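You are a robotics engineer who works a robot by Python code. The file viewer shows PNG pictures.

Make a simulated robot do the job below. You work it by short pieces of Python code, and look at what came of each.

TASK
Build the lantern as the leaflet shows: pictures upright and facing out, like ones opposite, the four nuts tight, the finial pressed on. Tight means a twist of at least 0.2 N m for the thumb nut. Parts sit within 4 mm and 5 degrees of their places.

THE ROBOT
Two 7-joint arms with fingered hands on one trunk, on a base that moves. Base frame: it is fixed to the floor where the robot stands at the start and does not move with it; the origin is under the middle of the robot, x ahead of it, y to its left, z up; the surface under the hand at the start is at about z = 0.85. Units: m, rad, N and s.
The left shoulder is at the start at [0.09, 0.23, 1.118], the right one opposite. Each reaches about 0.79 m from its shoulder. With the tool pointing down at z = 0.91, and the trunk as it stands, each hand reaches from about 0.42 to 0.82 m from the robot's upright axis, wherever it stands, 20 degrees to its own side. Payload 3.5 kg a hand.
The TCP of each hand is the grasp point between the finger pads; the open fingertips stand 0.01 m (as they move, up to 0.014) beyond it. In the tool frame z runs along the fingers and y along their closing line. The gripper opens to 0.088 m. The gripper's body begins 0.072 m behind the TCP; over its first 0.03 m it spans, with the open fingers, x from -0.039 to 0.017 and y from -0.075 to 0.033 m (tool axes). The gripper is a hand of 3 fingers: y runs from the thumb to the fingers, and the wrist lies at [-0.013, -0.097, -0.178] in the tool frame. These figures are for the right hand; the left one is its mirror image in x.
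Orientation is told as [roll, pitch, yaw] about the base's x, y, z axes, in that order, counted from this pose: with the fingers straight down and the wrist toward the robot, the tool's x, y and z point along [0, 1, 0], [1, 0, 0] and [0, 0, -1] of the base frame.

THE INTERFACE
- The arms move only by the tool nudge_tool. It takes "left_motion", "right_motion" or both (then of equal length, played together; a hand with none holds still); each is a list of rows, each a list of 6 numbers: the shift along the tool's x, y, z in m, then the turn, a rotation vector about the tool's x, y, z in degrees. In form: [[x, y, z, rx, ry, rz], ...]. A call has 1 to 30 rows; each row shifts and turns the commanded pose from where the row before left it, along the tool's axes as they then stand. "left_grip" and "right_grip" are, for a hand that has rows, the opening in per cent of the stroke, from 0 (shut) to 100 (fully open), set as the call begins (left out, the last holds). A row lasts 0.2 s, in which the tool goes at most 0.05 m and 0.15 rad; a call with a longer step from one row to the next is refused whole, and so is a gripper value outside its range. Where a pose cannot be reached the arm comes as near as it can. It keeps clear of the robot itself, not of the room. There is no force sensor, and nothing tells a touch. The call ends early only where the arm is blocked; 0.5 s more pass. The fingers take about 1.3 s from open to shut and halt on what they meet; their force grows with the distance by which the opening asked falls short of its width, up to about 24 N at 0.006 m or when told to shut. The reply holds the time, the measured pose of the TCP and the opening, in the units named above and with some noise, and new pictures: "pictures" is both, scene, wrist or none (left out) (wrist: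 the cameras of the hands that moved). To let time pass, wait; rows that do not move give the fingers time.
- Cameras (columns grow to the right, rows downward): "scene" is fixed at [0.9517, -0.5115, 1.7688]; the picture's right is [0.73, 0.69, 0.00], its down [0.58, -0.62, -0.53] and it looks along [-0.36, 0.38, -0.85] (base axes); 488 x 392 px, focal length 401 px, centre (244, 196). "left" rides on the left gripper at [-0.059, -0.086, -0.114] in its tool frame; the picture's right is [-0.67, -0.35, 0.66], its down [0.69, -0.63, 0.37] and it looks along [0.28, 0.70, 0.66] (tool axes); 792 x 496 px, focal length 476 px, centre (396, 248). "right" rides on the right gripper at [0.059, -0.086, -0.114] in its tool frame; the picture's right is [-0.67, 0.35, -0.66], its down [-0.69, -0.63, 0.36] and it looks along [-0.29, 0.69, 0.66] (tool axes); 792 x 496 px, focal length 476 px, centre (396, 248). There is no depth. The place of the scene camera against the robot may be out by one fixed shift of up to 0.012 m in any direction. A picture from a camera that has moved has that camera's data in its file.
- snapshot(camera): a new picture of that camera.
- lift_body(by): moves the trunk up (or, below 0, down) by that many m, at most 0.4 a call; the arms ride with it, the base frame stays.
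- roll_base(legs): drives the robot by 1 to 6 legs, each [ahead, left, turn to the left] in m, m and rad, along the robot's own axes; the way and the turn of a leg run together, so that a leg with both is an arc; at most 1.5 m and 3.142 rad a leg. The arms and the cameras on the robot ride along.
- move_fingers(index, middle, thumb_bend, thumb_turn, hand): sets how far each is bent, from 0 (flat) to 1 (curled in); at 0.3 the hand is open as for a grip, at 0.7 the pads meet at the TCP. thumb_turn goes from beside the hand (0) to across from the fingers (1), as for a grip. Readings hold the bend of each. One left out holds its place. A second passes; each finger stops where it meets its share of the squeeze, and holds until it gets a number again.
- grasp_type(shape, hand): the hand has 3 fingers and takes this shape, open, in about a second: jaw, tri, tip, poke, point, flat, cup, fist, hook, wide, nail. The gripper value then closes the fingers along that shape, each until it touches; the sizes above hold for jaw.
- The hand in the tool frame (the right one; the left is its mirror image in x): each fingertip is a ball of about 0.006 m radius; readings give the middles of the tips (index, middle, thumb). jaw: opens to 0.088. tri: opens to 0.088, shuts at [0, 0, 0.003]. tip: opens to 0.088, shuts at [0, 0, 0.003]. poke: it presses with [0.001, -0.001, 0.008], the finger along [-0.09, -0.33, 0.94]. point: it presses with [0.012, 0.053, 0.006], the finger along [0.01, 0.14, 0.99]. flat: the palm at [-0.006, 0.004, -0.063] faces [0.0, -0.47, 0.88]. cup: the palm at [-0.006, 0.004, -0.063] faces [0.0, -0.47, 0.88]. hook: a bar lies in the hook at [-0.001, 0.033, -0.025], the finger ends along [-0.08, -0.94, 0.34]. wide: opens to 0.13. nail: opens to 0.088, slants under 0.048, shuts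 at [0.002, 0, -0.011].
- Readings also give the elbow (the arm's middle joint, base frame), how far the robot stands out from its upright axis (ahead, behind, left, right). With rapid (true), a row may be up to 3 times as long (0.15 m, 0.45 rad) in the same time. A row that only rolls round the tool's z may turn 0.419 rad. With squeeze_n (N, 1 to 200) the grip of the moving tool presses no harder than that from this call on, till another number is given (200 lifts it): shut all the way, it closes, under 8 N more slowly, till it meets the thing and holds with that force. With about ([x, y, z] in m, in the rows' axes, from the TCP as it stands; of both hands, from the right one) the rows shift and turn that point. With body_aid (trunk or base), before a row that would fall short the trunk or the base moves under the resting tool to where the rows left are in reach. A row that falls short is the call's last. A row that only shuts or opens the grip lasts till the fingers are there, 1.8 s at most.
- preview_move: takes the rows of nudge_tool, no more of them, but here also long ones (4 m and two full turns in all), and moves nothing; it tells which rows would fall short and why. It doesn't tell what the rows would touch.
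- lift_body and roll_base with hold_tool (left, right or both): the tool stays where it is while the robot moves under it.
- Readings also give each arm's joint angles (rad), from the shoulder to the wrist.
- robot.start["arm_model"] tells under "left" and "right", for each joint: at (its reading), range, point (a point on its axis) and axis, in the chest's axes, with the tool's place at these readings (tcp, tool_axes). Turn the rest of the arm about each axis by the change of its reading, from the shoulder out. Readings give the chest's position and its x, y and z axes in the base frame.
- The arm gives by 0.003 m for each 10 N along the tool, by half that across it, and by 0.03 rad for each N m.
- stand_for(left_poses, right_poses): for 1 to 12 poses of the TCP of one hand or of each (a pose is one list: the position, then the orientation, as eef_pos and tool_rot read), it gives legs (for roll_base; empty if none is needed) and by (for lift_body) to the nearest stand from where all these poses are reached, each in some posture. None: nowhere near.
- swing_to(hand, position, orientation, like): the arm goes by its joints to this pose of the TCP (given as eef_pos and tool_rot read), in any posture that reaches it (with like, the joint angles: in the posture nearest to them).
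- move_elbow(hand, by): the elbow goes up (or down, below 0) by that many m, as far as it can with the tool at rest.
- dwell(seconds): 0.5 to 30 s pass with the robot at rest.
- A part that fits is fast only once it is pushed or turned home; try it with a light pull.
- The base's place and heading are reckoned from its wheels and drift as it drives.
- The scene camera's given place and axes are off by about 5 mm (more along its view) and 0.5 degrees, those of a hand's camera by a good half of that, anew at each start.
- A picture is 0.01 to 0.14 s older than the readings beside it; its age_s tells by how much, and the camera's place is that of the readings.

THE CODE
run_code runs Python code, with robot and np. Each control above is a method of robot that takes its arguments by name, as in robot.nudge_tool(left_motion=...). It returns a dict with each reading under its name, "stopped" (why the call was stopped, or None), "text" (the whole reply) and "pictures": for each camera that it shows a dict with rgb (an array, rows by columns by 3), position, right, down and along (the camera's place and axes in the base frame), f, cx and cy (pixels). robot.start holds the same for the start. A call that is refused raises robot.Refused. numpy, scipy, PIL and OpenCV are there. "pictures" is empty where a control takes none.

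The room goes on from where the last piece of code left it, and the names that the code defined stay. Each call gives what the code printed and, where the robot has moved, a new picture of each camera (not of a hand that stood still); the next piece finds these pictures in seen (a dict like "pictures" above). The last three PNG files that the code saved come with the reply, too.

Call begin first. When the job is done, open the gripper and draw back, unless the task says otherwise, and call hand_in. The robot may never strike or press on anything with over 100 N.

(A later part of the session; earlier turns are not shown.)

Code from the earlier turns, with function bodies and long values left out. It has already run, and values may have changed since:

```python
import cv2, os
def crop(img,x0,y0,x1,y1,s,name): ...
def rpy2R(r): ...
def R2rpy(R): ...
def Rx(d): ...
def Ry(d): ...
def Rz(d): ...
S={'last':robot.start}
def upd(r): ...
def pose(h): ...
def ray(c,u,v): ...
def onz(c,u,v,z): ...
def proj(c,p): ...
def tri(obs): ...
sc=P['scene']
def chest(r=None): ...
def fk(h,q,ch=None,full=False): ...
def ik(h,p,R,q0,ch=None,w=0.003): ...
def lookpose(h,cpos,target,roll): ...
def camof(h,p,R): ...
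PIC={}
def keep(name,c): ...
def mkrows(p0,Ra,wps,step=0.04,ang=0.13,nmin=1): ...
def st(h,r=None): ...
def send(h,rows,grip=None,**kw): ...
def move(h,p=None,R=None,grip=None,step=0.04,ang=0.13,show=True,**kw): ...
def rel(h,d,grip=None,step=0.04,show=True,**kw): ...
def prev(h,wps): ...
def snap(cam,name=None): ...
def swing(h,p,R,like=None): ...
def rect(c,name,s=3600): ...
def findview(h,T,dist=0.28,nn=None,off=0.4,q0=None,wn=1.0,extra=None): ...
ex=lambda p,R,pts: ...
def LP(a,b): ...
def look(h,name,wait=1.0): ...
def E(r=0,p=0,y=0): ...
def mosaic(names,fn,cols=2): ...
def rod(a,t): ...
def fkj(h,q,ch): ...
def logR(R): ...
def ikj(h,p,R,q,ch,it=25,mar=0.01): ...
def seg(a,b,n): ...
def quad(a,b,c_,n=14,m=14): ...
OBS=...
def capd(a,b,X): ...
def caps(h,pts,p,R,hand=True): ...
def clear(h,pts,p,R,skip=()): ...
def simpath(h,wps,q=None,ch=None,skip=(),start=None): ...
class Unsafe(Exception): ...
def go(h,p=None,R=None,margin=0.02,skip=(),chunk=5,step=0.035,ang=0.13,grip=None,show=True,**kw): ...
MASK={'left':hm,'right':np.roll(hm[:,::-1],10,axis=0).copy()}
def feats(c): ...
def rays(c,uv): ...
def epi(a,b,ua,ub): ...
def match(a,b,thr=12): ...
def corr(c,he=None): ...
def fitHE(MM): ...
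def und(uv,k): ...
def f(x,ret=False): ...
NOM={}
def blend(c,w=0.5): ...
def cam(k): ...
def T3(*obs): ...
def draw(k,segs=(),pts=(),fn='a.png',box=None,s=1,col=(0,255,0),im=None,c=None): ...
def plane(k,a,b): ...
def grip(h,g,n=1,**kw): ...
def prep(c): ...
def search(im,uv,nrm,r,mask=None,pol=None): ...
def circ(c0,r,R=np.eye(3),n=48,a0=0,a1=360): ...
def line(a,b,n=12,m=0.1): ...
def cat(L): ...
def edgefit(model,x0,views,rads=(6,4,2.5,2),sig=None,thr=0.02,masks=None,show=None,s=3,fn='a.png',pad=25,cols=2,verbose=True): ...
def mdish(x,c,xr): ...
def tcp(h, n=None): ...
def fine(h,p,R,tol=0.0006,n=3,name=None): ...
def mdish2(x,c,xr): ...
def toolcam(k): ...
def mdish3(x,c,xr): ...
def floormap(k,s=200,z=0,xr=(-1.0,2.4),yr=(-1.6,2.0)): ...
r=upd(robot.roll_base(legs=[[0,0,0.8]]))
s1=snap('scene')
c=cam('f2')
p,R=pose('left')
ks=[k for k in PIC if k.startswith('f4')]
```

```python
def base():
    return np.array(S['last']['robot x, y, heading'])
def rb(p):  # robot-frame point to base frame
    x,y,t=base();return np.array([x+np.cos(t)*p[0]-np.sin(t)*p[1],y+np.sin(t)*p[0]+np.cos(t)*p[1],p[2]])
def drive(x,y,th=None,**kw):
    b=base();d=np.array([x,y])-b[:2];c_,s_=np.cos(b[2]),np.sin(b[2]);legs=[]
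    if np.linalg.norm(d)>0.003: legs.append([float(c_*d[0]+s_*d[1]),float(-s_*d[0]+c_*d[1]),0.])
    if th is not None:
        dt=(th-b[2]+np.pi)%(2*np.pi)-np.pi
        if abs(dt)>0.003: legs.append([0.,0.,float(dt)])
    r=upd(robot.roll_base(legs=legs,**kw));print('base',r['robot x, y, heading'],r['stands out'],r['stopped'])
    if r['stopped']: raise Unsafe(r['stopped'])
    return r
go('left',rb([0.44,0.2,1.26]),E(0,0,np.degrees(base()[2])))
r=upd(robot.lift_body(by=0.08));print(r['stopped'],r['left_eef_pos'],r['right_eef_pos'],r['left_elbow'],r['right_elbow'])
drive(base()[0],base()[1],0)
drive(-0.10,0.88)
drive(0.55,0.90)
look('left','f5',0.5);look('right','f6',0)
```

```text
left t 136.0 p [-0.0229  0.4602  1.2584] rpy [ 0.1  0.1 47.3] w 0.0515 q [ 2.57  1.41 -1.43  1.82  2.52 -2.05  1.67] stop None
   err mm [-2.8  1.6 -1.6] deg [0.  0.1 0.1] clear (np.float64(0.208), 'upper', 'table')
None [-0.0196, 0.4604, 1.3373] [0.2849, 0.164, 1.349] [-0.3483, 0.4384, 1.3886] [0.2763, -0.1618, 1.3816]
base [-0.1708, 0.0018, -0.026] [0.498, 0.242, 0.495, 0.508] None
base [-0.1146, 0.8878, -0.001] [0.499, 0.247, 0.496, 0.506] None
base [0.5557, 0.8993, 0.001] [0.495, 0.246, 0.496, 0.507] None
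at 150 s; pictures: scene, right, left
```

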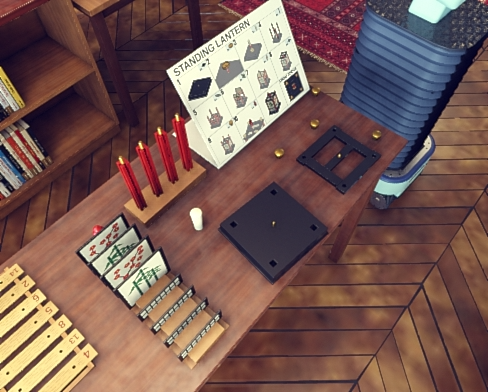

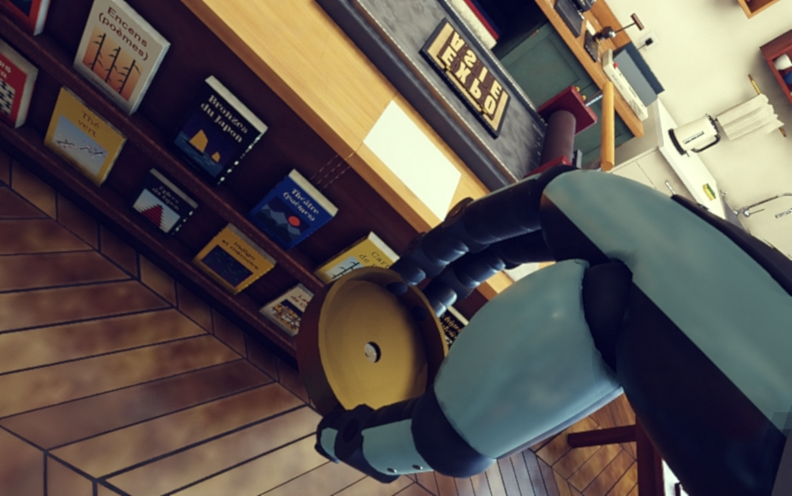

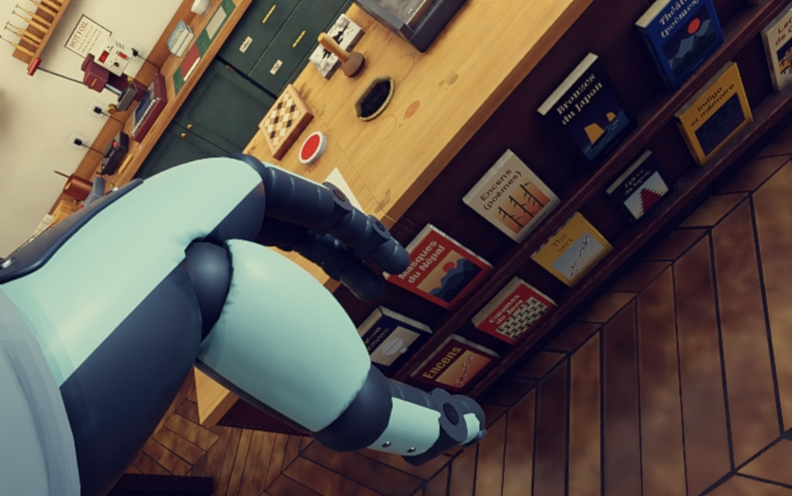

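```python
T3(('f5',636,122),('f6',224,183));T3(('f5',587,166),('f6',178,138));T3(('f5',520,242),('f6',77,62));T3(('f5',669,180),('f6',196,206))
drive(base()[0],base()[1],-np.pi/2+0.5)
look('left','f7',0.5);look('right','f8',0)
mosaic([floormap(k) for k in ['f5','f6','f7','f8']],'a.png')
```

```text
[1.6251 0.8069 0.5336] [[-2.6, -2.7], [-2.7, 2.3]]
[1.6209 0.941  0.5436] [[-2.6, -2.8], [-3.0, 2.4]]
[1.575  1.1601 0.5622] [[-1.8, -2.0], [-2.5, 1.9]]
[1.5696 0.8271 0.4173] [[-9.2, -15.2], [-15.5, 8.3]]
base [0.5565, 0.9005, -1.081] [0.498, 0.243, 0.495, 0.508] None
at 153 s; pictures: scene, right, left, a.png
```

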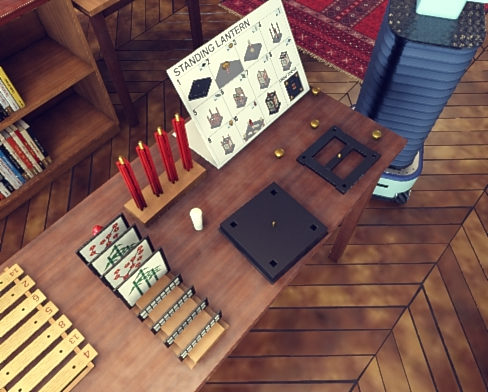

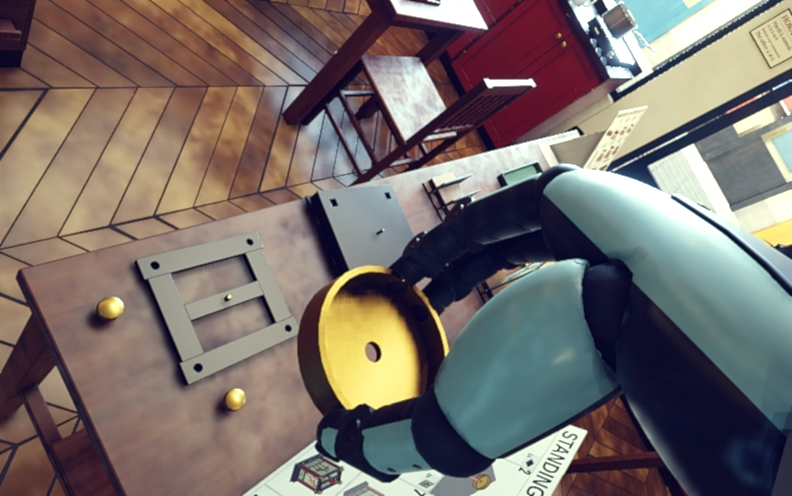

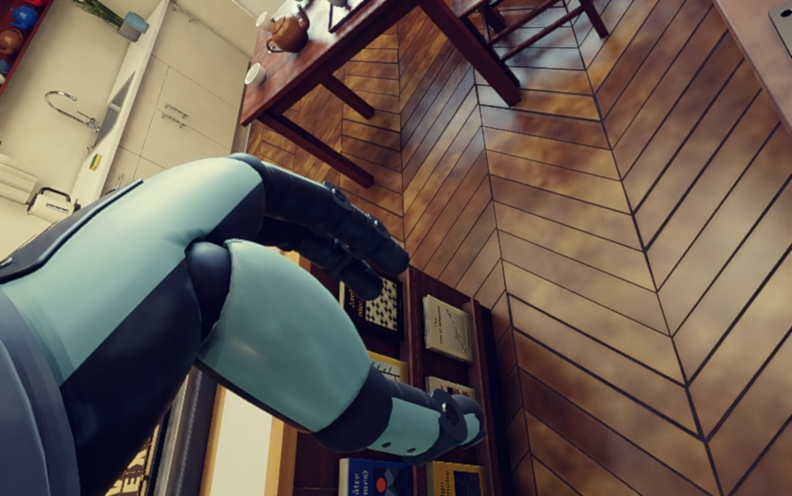

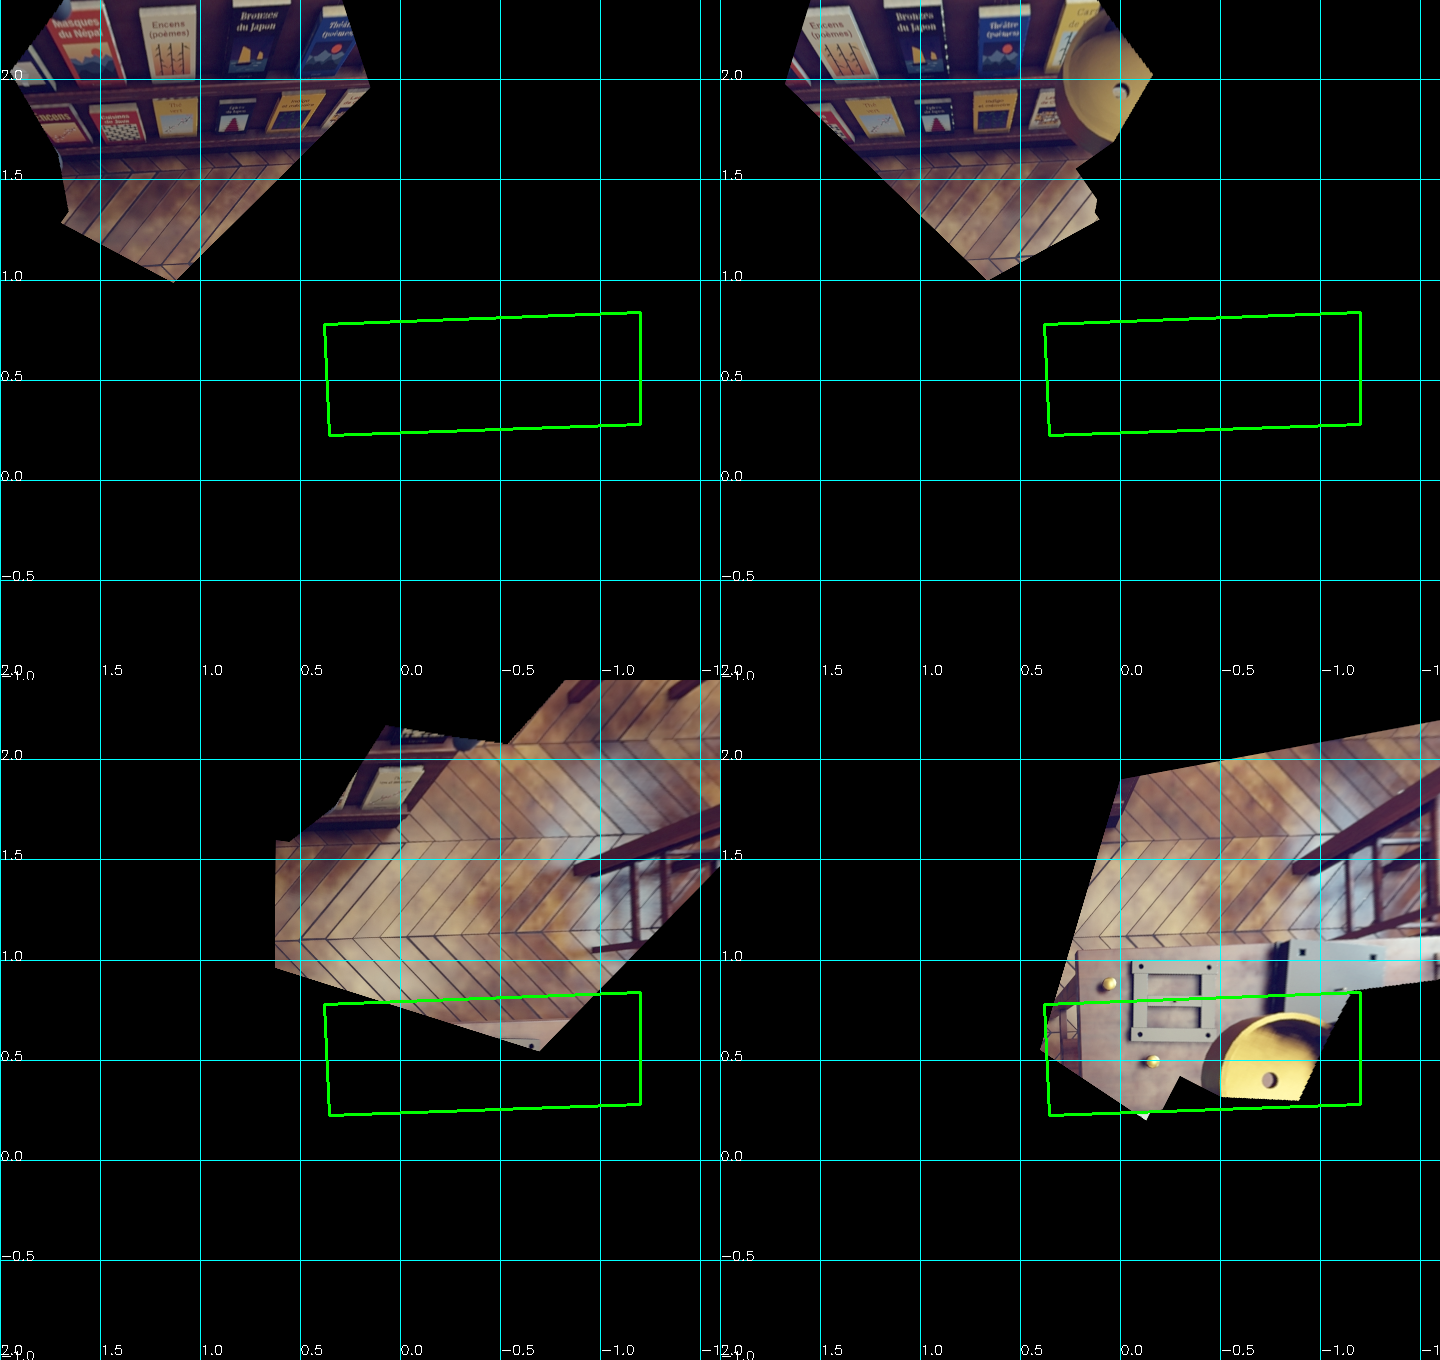

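```python
drive(base()[0],base()[1],-np.pi+0.035)
drive(1.18,0.85,-np.pi+0.035)
drive(1.21,-0.12,-np.pi+0.035)
look('left','g1',1);look('right','g2',0);print(S['last']['text'])
```

```text
base [0.5571, 0.8998, -3.113] [0.498, 0.262, 0.495, 0.508] None
base [1.1852, 0.8538, -3.104] [0.497, 0.251, 0.496, 0.507] None
base [1.2145, -0.1251, -3.053] [0.498, 0.25, 0.497, 0.506] None
t: 168.5
left_eef_pos: [0.7981, -0.3673, 1.3391]
left_tool_rot: [0.002, 0.002, -3.048]
left_grip_width: 0.0515
left_shape: jaw
left_bend: [0.46, 0.46, 0.47, 0.99]
left_fingertips: [[-0.0055, 0.0319, 0.0024], [0.0096, 0.032, 0.0029], [0.0, -0.0328, 0.0025]]
left_joint angles: [2.375, 1.347, -1.398, 1.751, 2.433, -1.983, 1.592]
left_elbow: [1.0569, -0.5673, 1.3887]
right_eef_pos: [0.7692, 0.0595, 1.3491]
right_tool_rot: [0.003, -0.003, -3.052]
right_grip_width: 0.0443
right_shape: jaw
right_bend: [0.5, 0.5, 0.51, 1.0]
right_fingertips: [[0.0045, 0.0281, 0.0043], [-0.0091, 0.0278, 0.0024], [-0.0002, -0.0302, 0.001]]
right_joint angles: [2.377, 1.401, -1.37, 1.745, 2.47, -2.026, 1.564]
right_elbow: [0.9919, 0.2935, 1.3829]
trunk travel left (down, up): [-0.253, 0.201]
robot x, y, heading: [1.2145, -0.1251, -3.055]
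stands out: [0.498, 0.25, 0.496, 0.507]
chest position: [1.2118, -0.1253, 1.1767]
chest axes: [[-0.9899, -0.0892, -0.1105], [0.0897, -0.996, 0.0002], [-0.1101, -0.0097, 0.9939]]
at 168 s; pictures: scene, right, left
```

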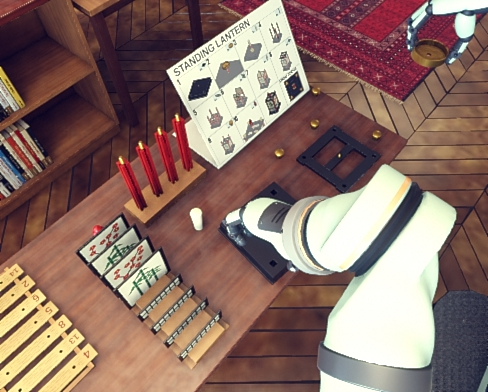

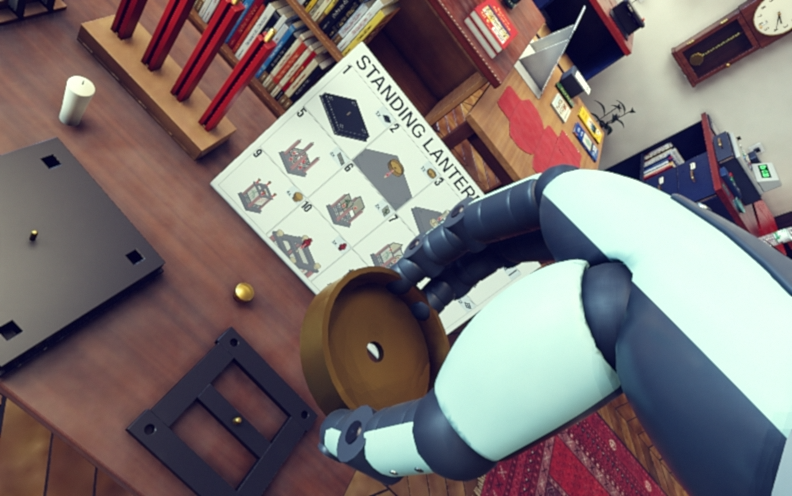

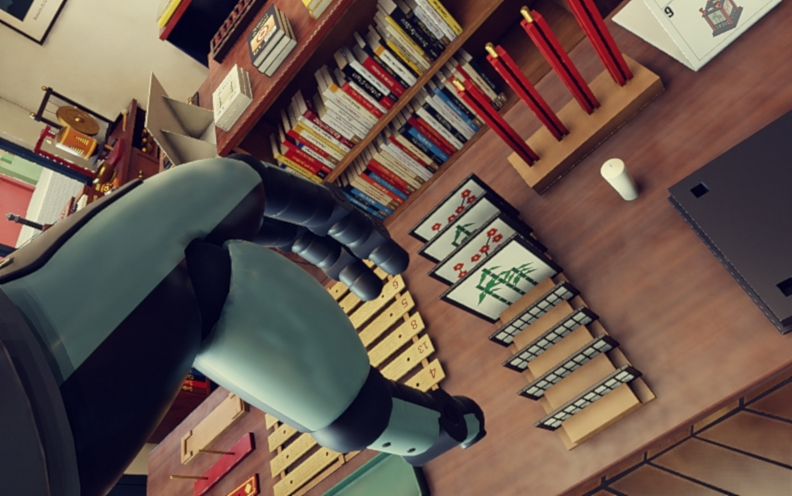

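```python
r=upd(robot.lift_body(by=-0.08));print(r['stopped'],r['chest position'],r['trunk travel left (down, up)'])
print('drift check');print(onz(cam('g1'),699,190,0.885),onz(cam('g2'),51,161,0.885),onz(cam('g2'),134,257,0.885),onz(cam('g2'),11,331,0.885))
def viewpose(h,T,R,dist,px=None):
    px=px or ((600,230) if h=='left' else (190,230))
    t,Rm=NOM[h];d=Rm@np.array([(px[0]-396)/475.6,(px[1]-248)/475.6,1]);d/=np.linalg.norm(d)
    return np.asarray(T)-R@(t+d*dist)
def tour(h,T,lst,prefix,zmin=0.95,px=None,margin=0.03):
    out=[]
    for i,(e,dist) in enumerate(lst):
        R=E(*e);p=viewpose(h,T,R,dist,px)
        if p[2]<zmin: print('too low',e,p);continue
        try: go(h,p,R,show=False,margin=margin,chunk=8)
        except Unsafe as ex_: print(e,str(ex_)[:110]);continue
        nm='%s%d'%(prefix,i);look(h,nm,1.2);out.append(nm)
    st(h);return out
OBS['candle']=seg([0.532,-0.241,0.85],[0.532,-0.241,0.925],5)
go('right',[0.80,0.16,1.22],E(0,0,185))
B0=np.array([0.684,-0.124,0.885])
VL=tour('left',B0,[((0,0,180),0.34),((0,20,180),0.30),((0,0,140),0.30),((15,0,110),0.30),((0,15,90),0.28),((-15,0,120),0.28),((0,-15,160),0.27),((0,0,215),0.28),((0,15,235),0.28),((-15,10,190),0.26)],'cl')
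mosaic(VL[:6],'a.png');mosaic(VL[6:],'b.png')
```

```text
None [1.1816, -0.1282, 1.0918] [-0.173, 0.281]
drift check
[ 0.5698 -0.2041  0.885 ] [ 0.5687 -0.203   0.885 ] [ 0.5824 -0.0641  0.885 ] [ 0.7207 -0.0751  0.885 ]
right t 171.9 p [0.7992 0.1604 1.22  ] rpy [   0.5   -0.1 -174.8] w 0.0447 q [ 2.4   1.84 -1.29  2.02  2.55 -2.08  1.46] stop None
   err mm [-0.8  0.4  0. ] deg [-0.5  0.   0.2] clear (np.float64(0.207), 'upper', 'table')
left t 201.4 p [ 0.734  -0.2069  0.9799] rpy [ -15.2   10.  -169.5] w 0.0515 q [ 1.93  1.   -1.43  2.06  1.74 -1.45  2.19] stop None
at 201 s; pictures: scene, right, left, a.png, b.png
```

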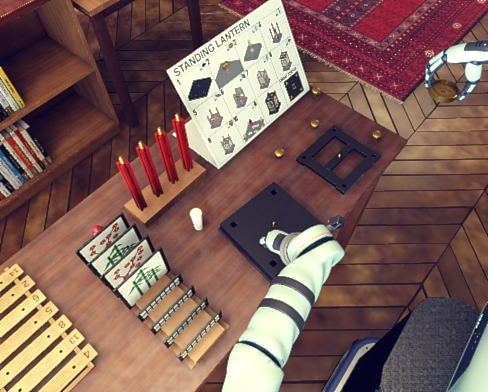

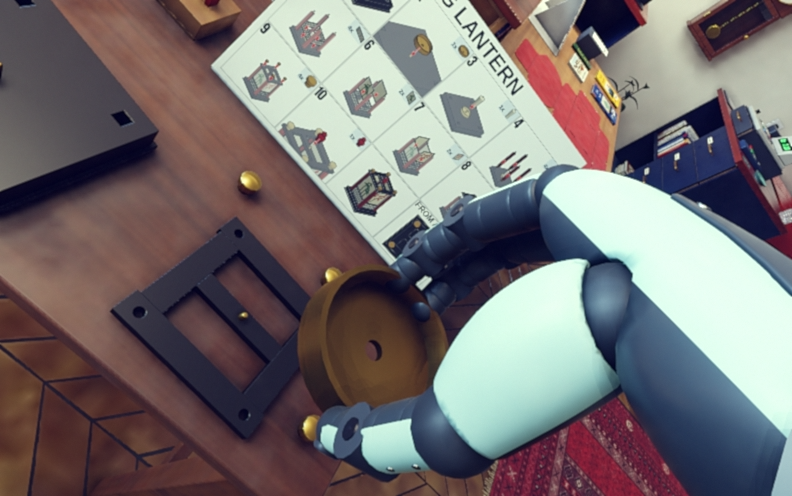

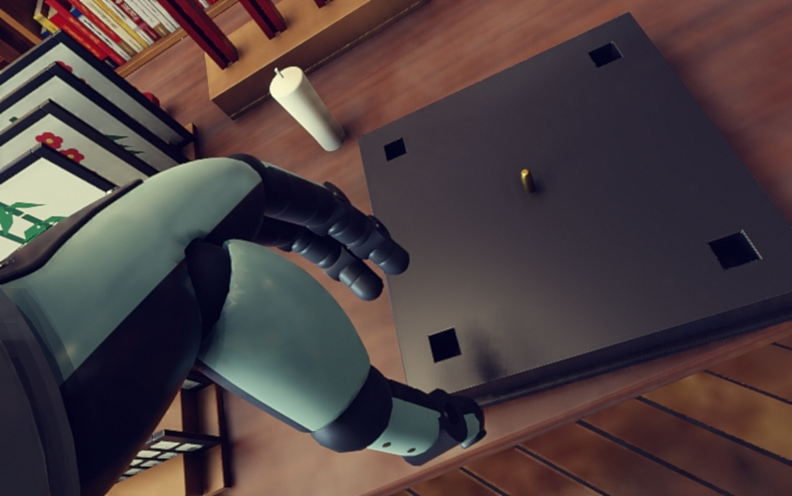

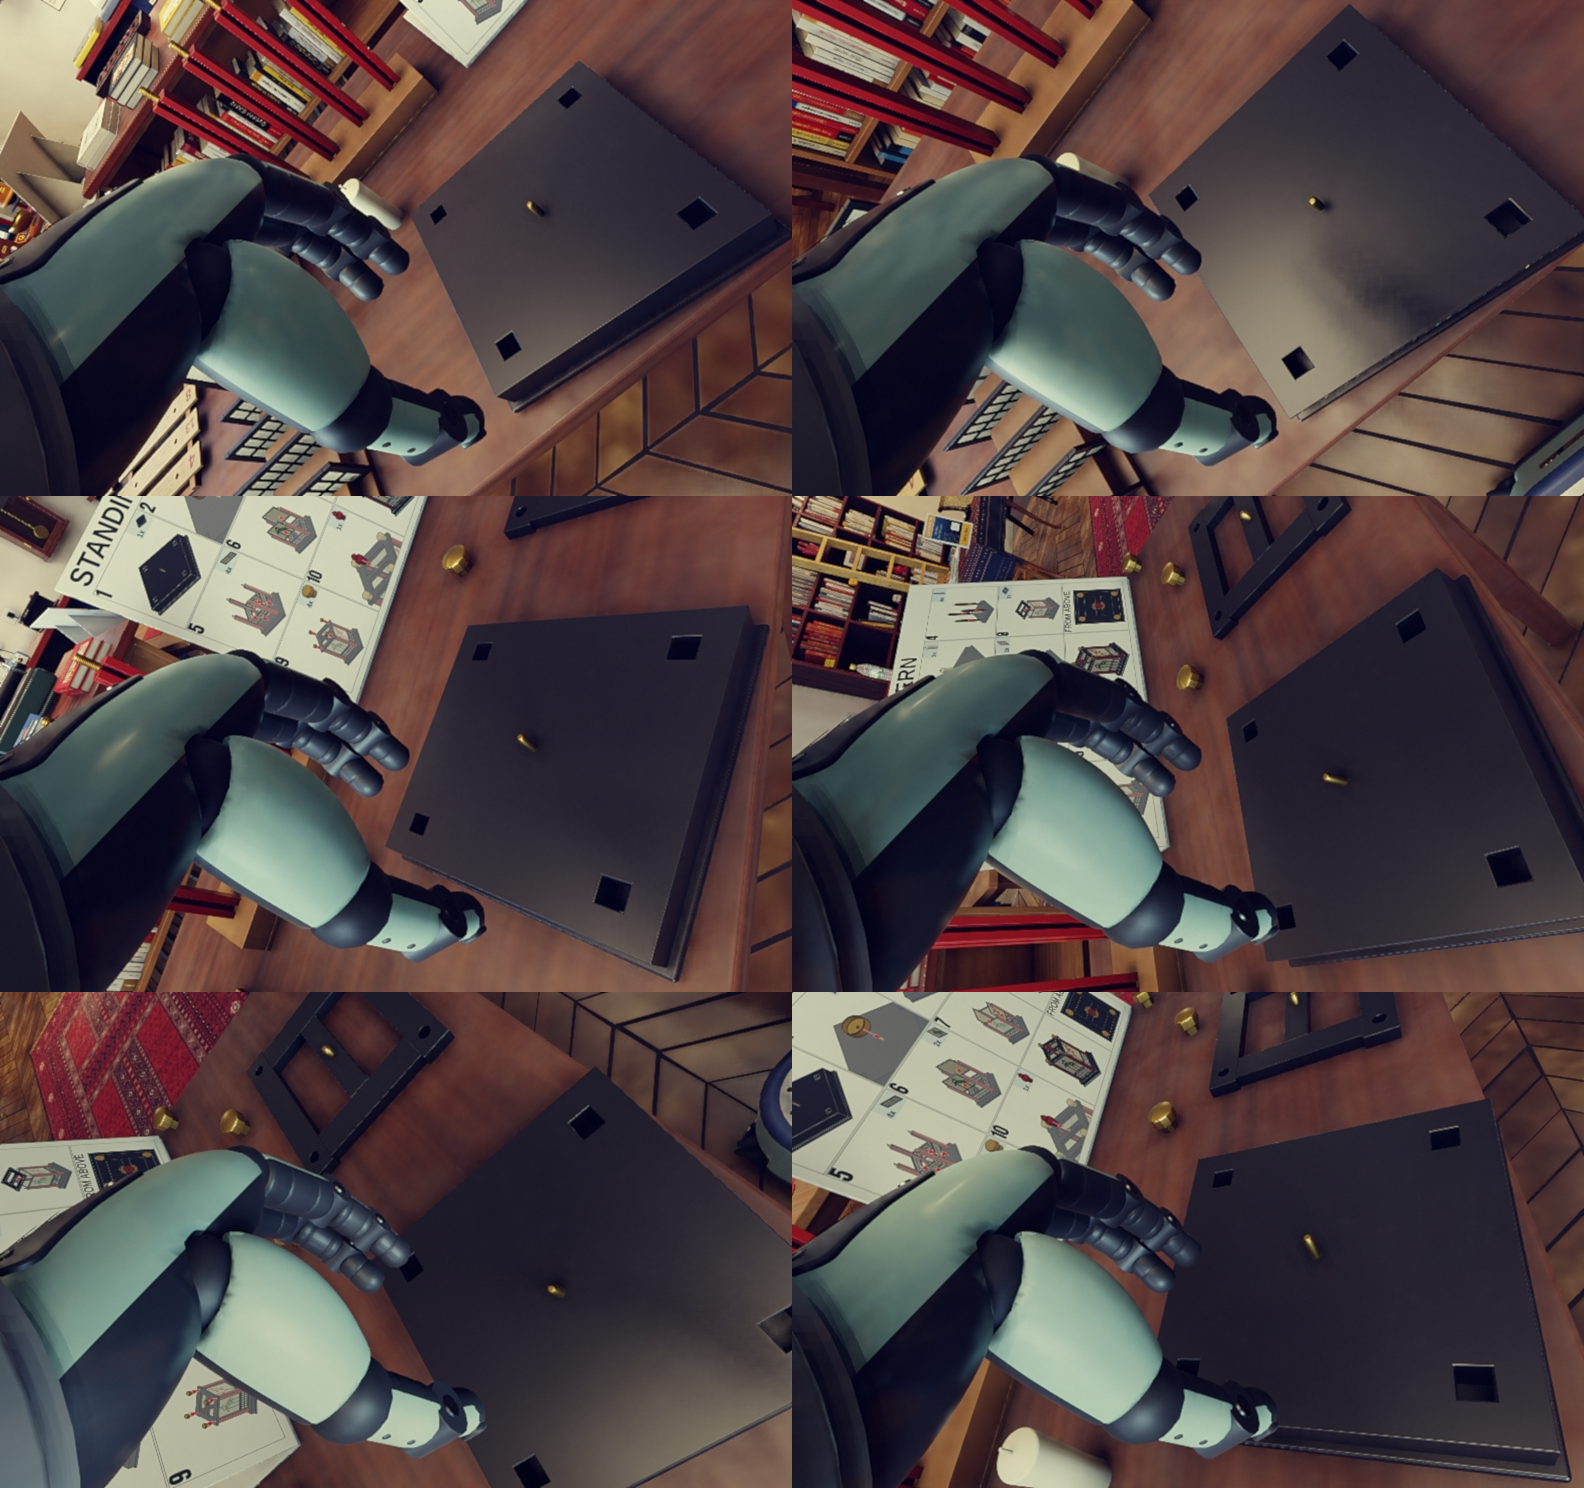

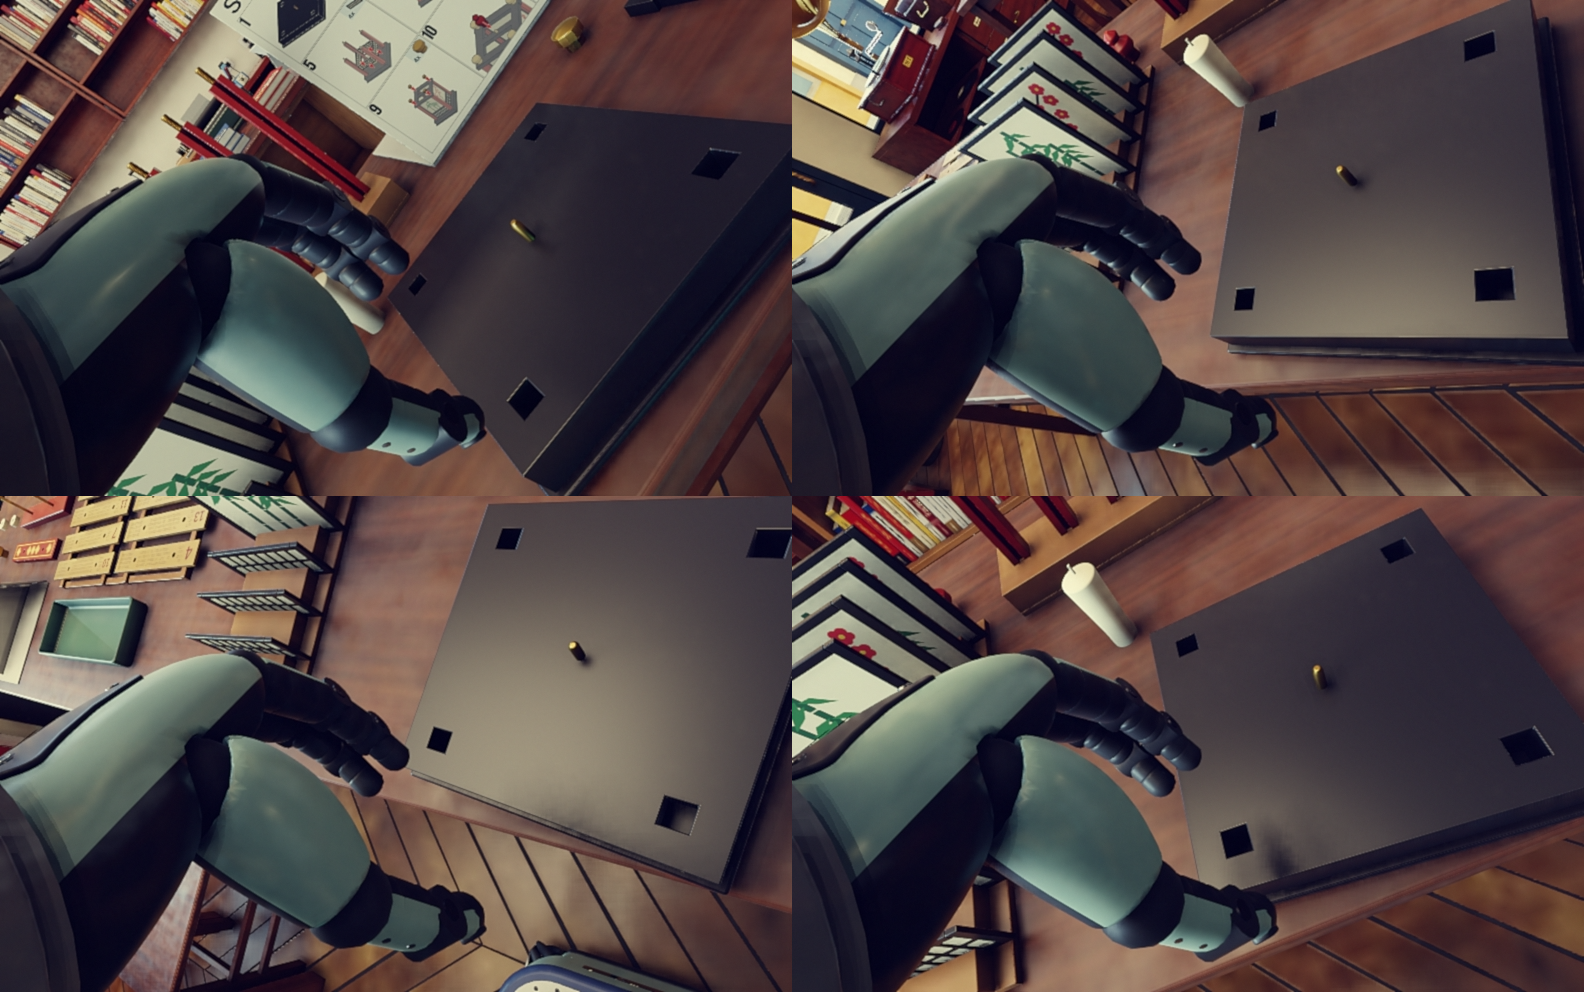

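```python
dr=np.array([-0.038,-0.015,0])
for k in OBS: OBS[k]=OBS[k]+dr
B0=np.array([0.684,-0.124,0.885])+dr
go('left',[0.80,-0.42,1.15],E(0,0,180))
go('right',[0.74,0.0,1.10],E(0,0,180))
VR=tour('right',B0,[((0,0,180),0.34),((0,20,180),0.30),((0,0,220),0.30),((-15,0,250),0.30),((0,15,270),0.28),((15,0,240),0.28),((0,-15,200),0.27),((0,0,145),0.28),((0,15,125),0.28),((15,10,170),0.26)],'cr',px=(170,220))
mosaic(VR[:6],'a.png');mosaic(VR[6:],'b.png')
```

```text
left t 204.1 p [ 0.8007 -0.4223  1.1496] rpy [  0.1   0.  179.6] w 0.0515 q [ 2.13  1.7  -1.22  2.13  2.26 -1.75  1.41] stop None
   err mm [ 0.7 -2.3 -0.4] deg [-0.1  0.  -0.4] clear (np.float64(0.202), 'upper', 'table')
right t 207.0 p [0.7368 0.0004 1.1002] rpy [ -0.2  -0.1 179.9] w 0.0449 q [ 2.21  1.36 -1.41  2.17  2.08 -1.78  1.95] stop None
   err mm [-3.2  0.4  0.2] deg [ 0.2  0.1 -0.1] clear (np.float64(0.205), 'upper', 'table')
right t 235.0 p [ 0.6929 -0.0448  0.9783] rpy [ 14.8   9.9 170.1] w 0.0437 q [ 1.94  1.22 -1.53  2.08  1.74 -1.39  2.13] stop None
at 235 s; pictures: scene, right, left, a.png, b.png
```

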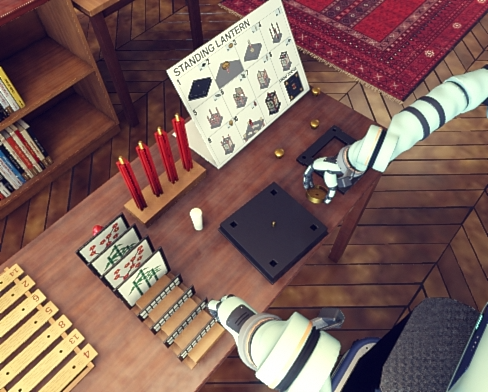

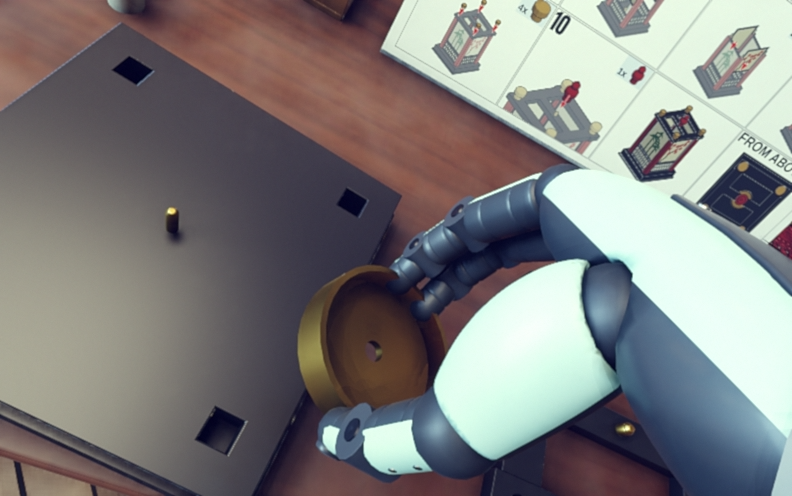

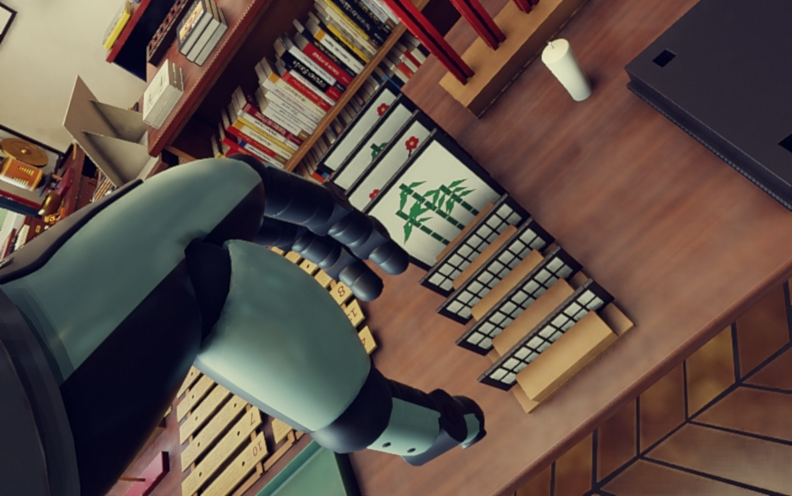

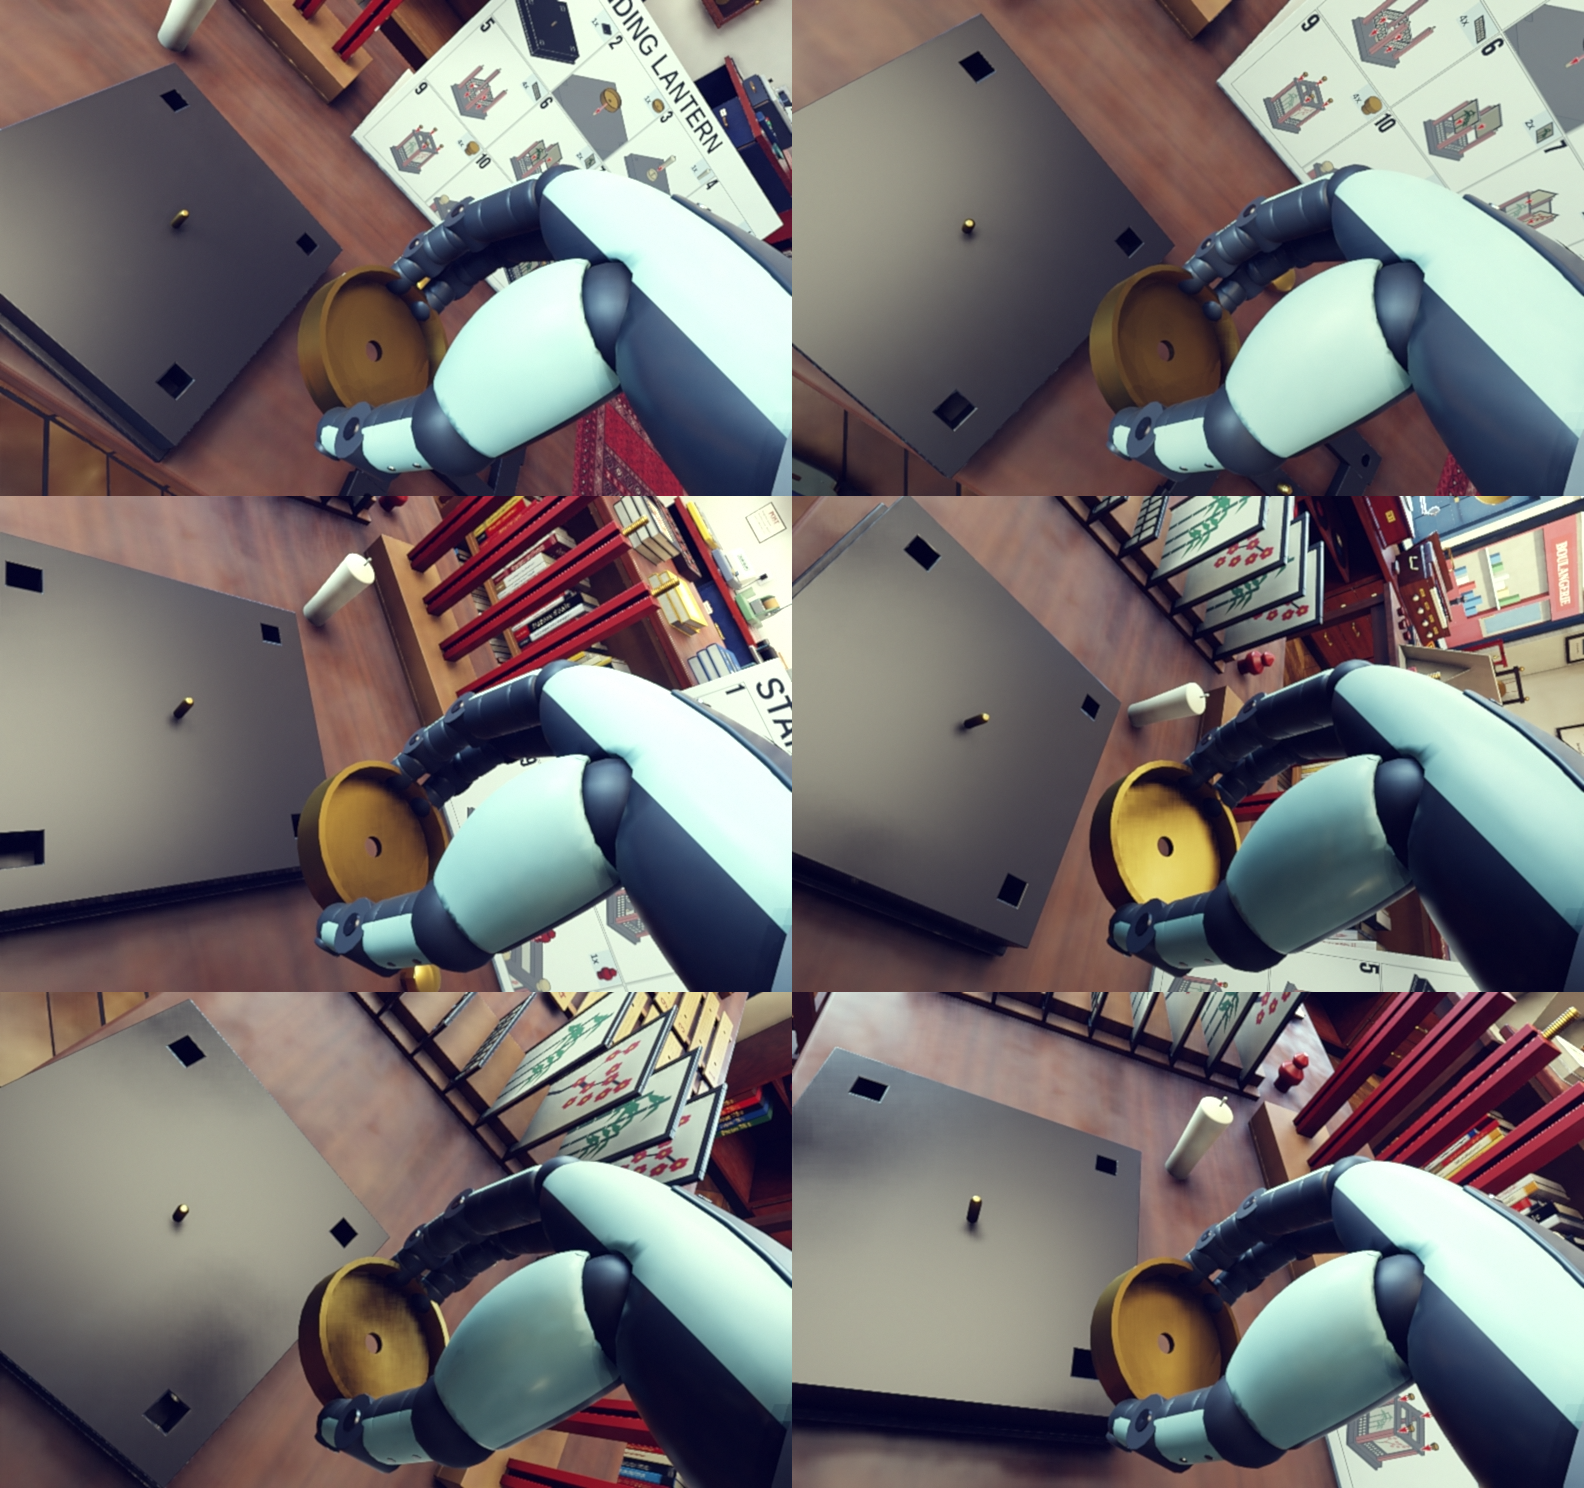

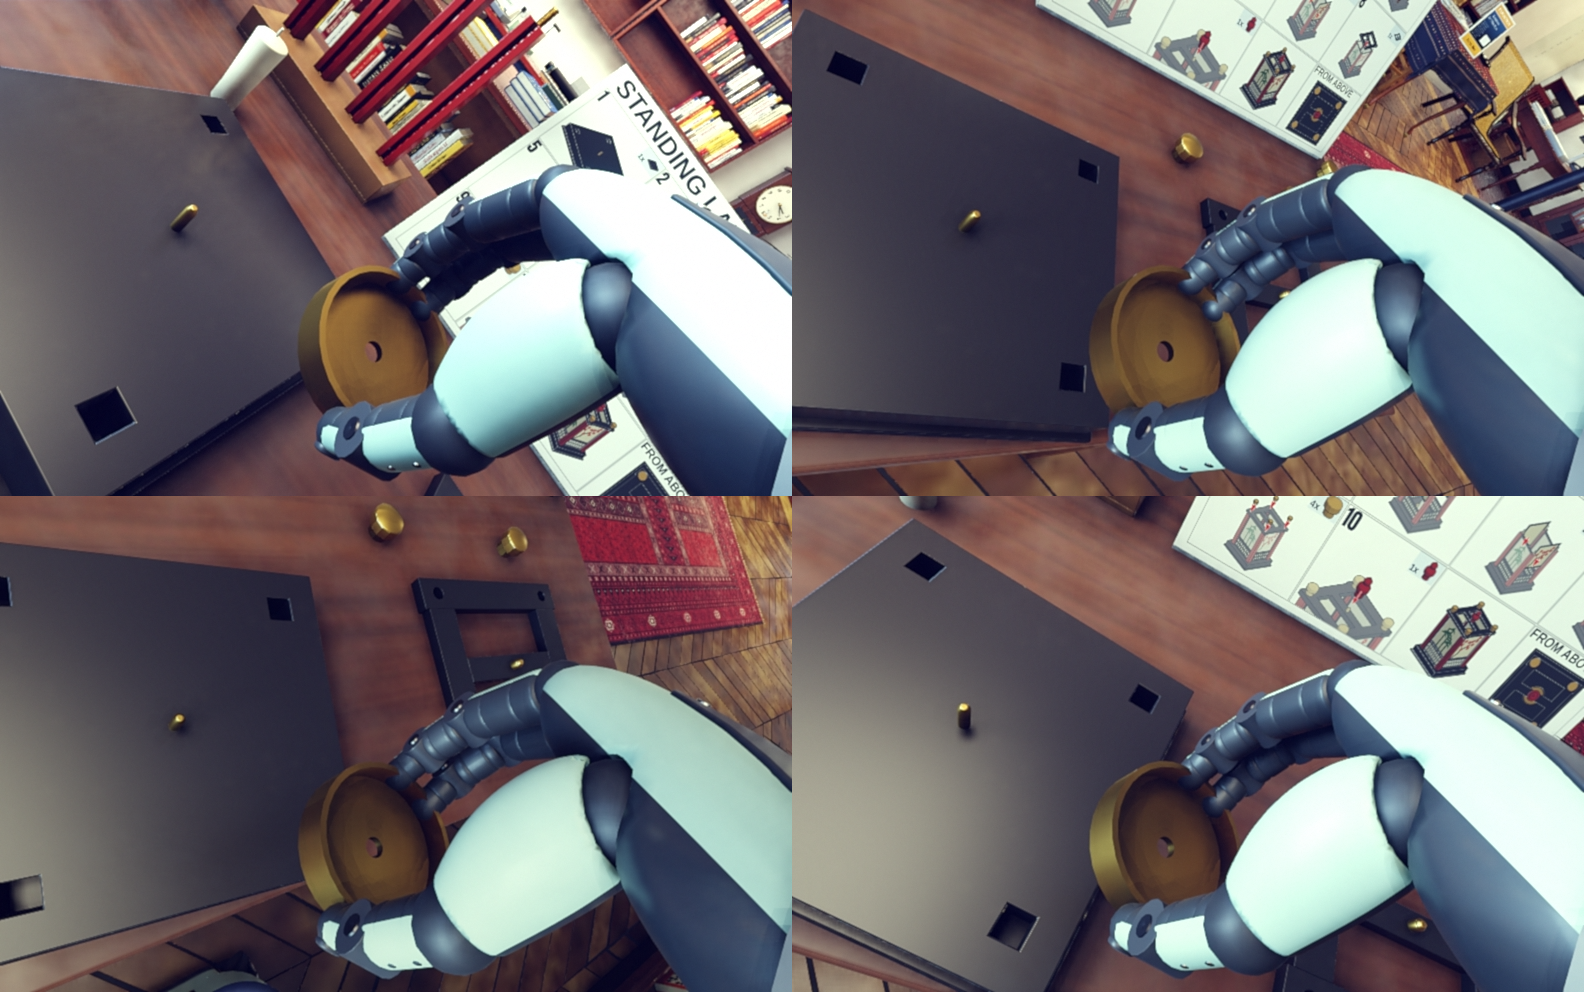

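```python
print(S['last']['right_fingertips'])
grip('right',0,n=3,squeeze_n=4);print(S['last']['right_fingertips'])
upd(robot.dwell(seconds=1));print(S['last']['right_fingertips'],S['last']['right_grip_width'])
look('right','d8',0)
```

```text
[[0.0048, 0.0287, 0.0045], [-0.0083, 0.0271, 0.0027], [0.0, -0.0297, 0.0017]]
right t 236.0 p [ 0.6929 -0.0447  0.9783] rpy [ 14.8   9.9 170.1] w 0.0457 q [ 1.94  1.22 -1.53  2.08  1.74 -1.39  2.13] stop None
[[0.0047, 0.0278, 0.0037], [-0.0093, 0.0278, 0.003], [-0.0002, -0.0313, 0.0029]]
[[0.0049, 0.0294, 0.0032], [-0.0093, 0.0278, 0.003], [-0.0002, -0.0313, 0.0029]] 0.046
at 237 s; pictures: scene
```

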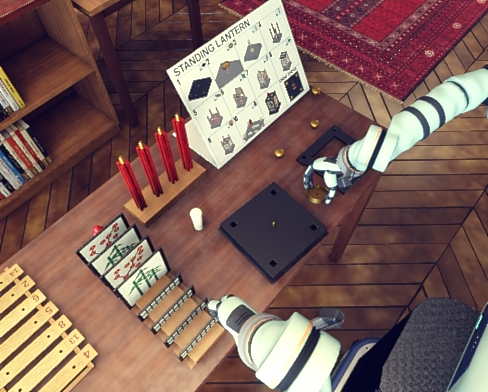

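```python
def sq(c0,a,R,n=8,m=0.15):
    K=[np.asarray(c0)+R@np.array([sx*a,sy*a,0]) for sx,sy in [(-1,-1),(1,-1),(1,1),(-1,1)]]
    return [line(K[i],K[(i+1)%4],n,m) for i in range(4)]
def basem(o,R,A=0.094,pit=0.07,hh=0.0072):
    L=sq(o,A,R,16,0.04)
    for sx,sy in [(-1,-1),(1,-1),(1,1),(-1,1)]: L+=sq(o+R@[sx*pit,sy*pit,0],hh,R,4,0.2)
    return cat(L)
hs=[T3(('cl1',1342-792,55),('cl7',1478-792,46),('cl9',1397-792,551-496),('cr9',1144-792,698-496),('cr1',1130-792,242)),
T3(('cl1',1186-792,198),('cl7',1267-792,121),('cl9',1186-792,645-496),('cr9',925-792,566-496),('cr1',976-792,66)),
T3(('cl1',1297-792,362),('cl7',1244-792,299),('cl9',1237-792,841-496),('cr4',186,1051-992)),
T3(('cl1',1508-792,217),('cl7',1495-792,284),('cr9',1014-792,927-496),('cr1',955-792,409))]
o=np.mean(hs,0);d=(hs[0]-hs[3])+(hs[1]-hs[2]);yaw=np.degrees(np.arctan2(d[1],d[0]));print(o,yaw,np.linalg.norm(d)/2)
c=cam('cl1');print(np.linalg.norm(onz(c,1351-792,5,o[2])-o)/2**.5,np.linalg.norm(onz(c,1342-792,39,o[2])-hs[0])/2**.5)
MD=MASK['right'].copy();cv2.circle(MD,(372,345),88,0,-1)
ML=MASK['left'].copy();cv2.circle(ML,(385,260),50,0,-1);cv2.circle(ML,(455,425),50,0,-1)
mk=lambda k:MD if k.startswith('cr') else ML
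xb=edgefit(lambda x,c,xr:basem(x[:3],Rz(np.degrees(x[3])),*x[4:7]),[*o,np.radians(yaw),0.0925,0.07,0.0072],['cl1','cl7','cl9','cr1','cr4','cr9'],rads=(6,4,3),masks=[ML]*3+[MD]*3)
```

```text
[ 0.5827 -0.0649  0.8848] [[-0.9, -0.2], [0.3, 0.5], [0.8, -0.9], [0.8, 0.5], [-1.3, -0.6]]
[ 0.5697 -0.2046  0.8841] [[-0.2, -0.3], [-0.3, 0.2], [1.2, 0.1], [-0.3, 0.1], [-0.2, -1.0]]
[ 0.7092 -0.2173  0.8838] [[0.0, 0.2], [0.0, 0.0], [0.4, -0.1], [0.4, -0.0]]
[ 0.7218 -0.0771  0.8829] [[-1.4, 0.1], [0.0, 0.4], [1.2, -0.3], [-0.7, 1.0]]
[ 0.6459 -0.141   0.8839] 174.89294493826333 0.13986496779114838
0.09377023271120595 0.007977528174361412
fit [ 0.6458 -0.141   0.8843  3.0501  0.0947  0.07    0.0071] sd [0.03 0.03 0.07 0.23 0.03 0.03 0.02] n [117, 122, 110, 91, 87, 83] med res 0.45
at 237 s; pictures: a.png
```

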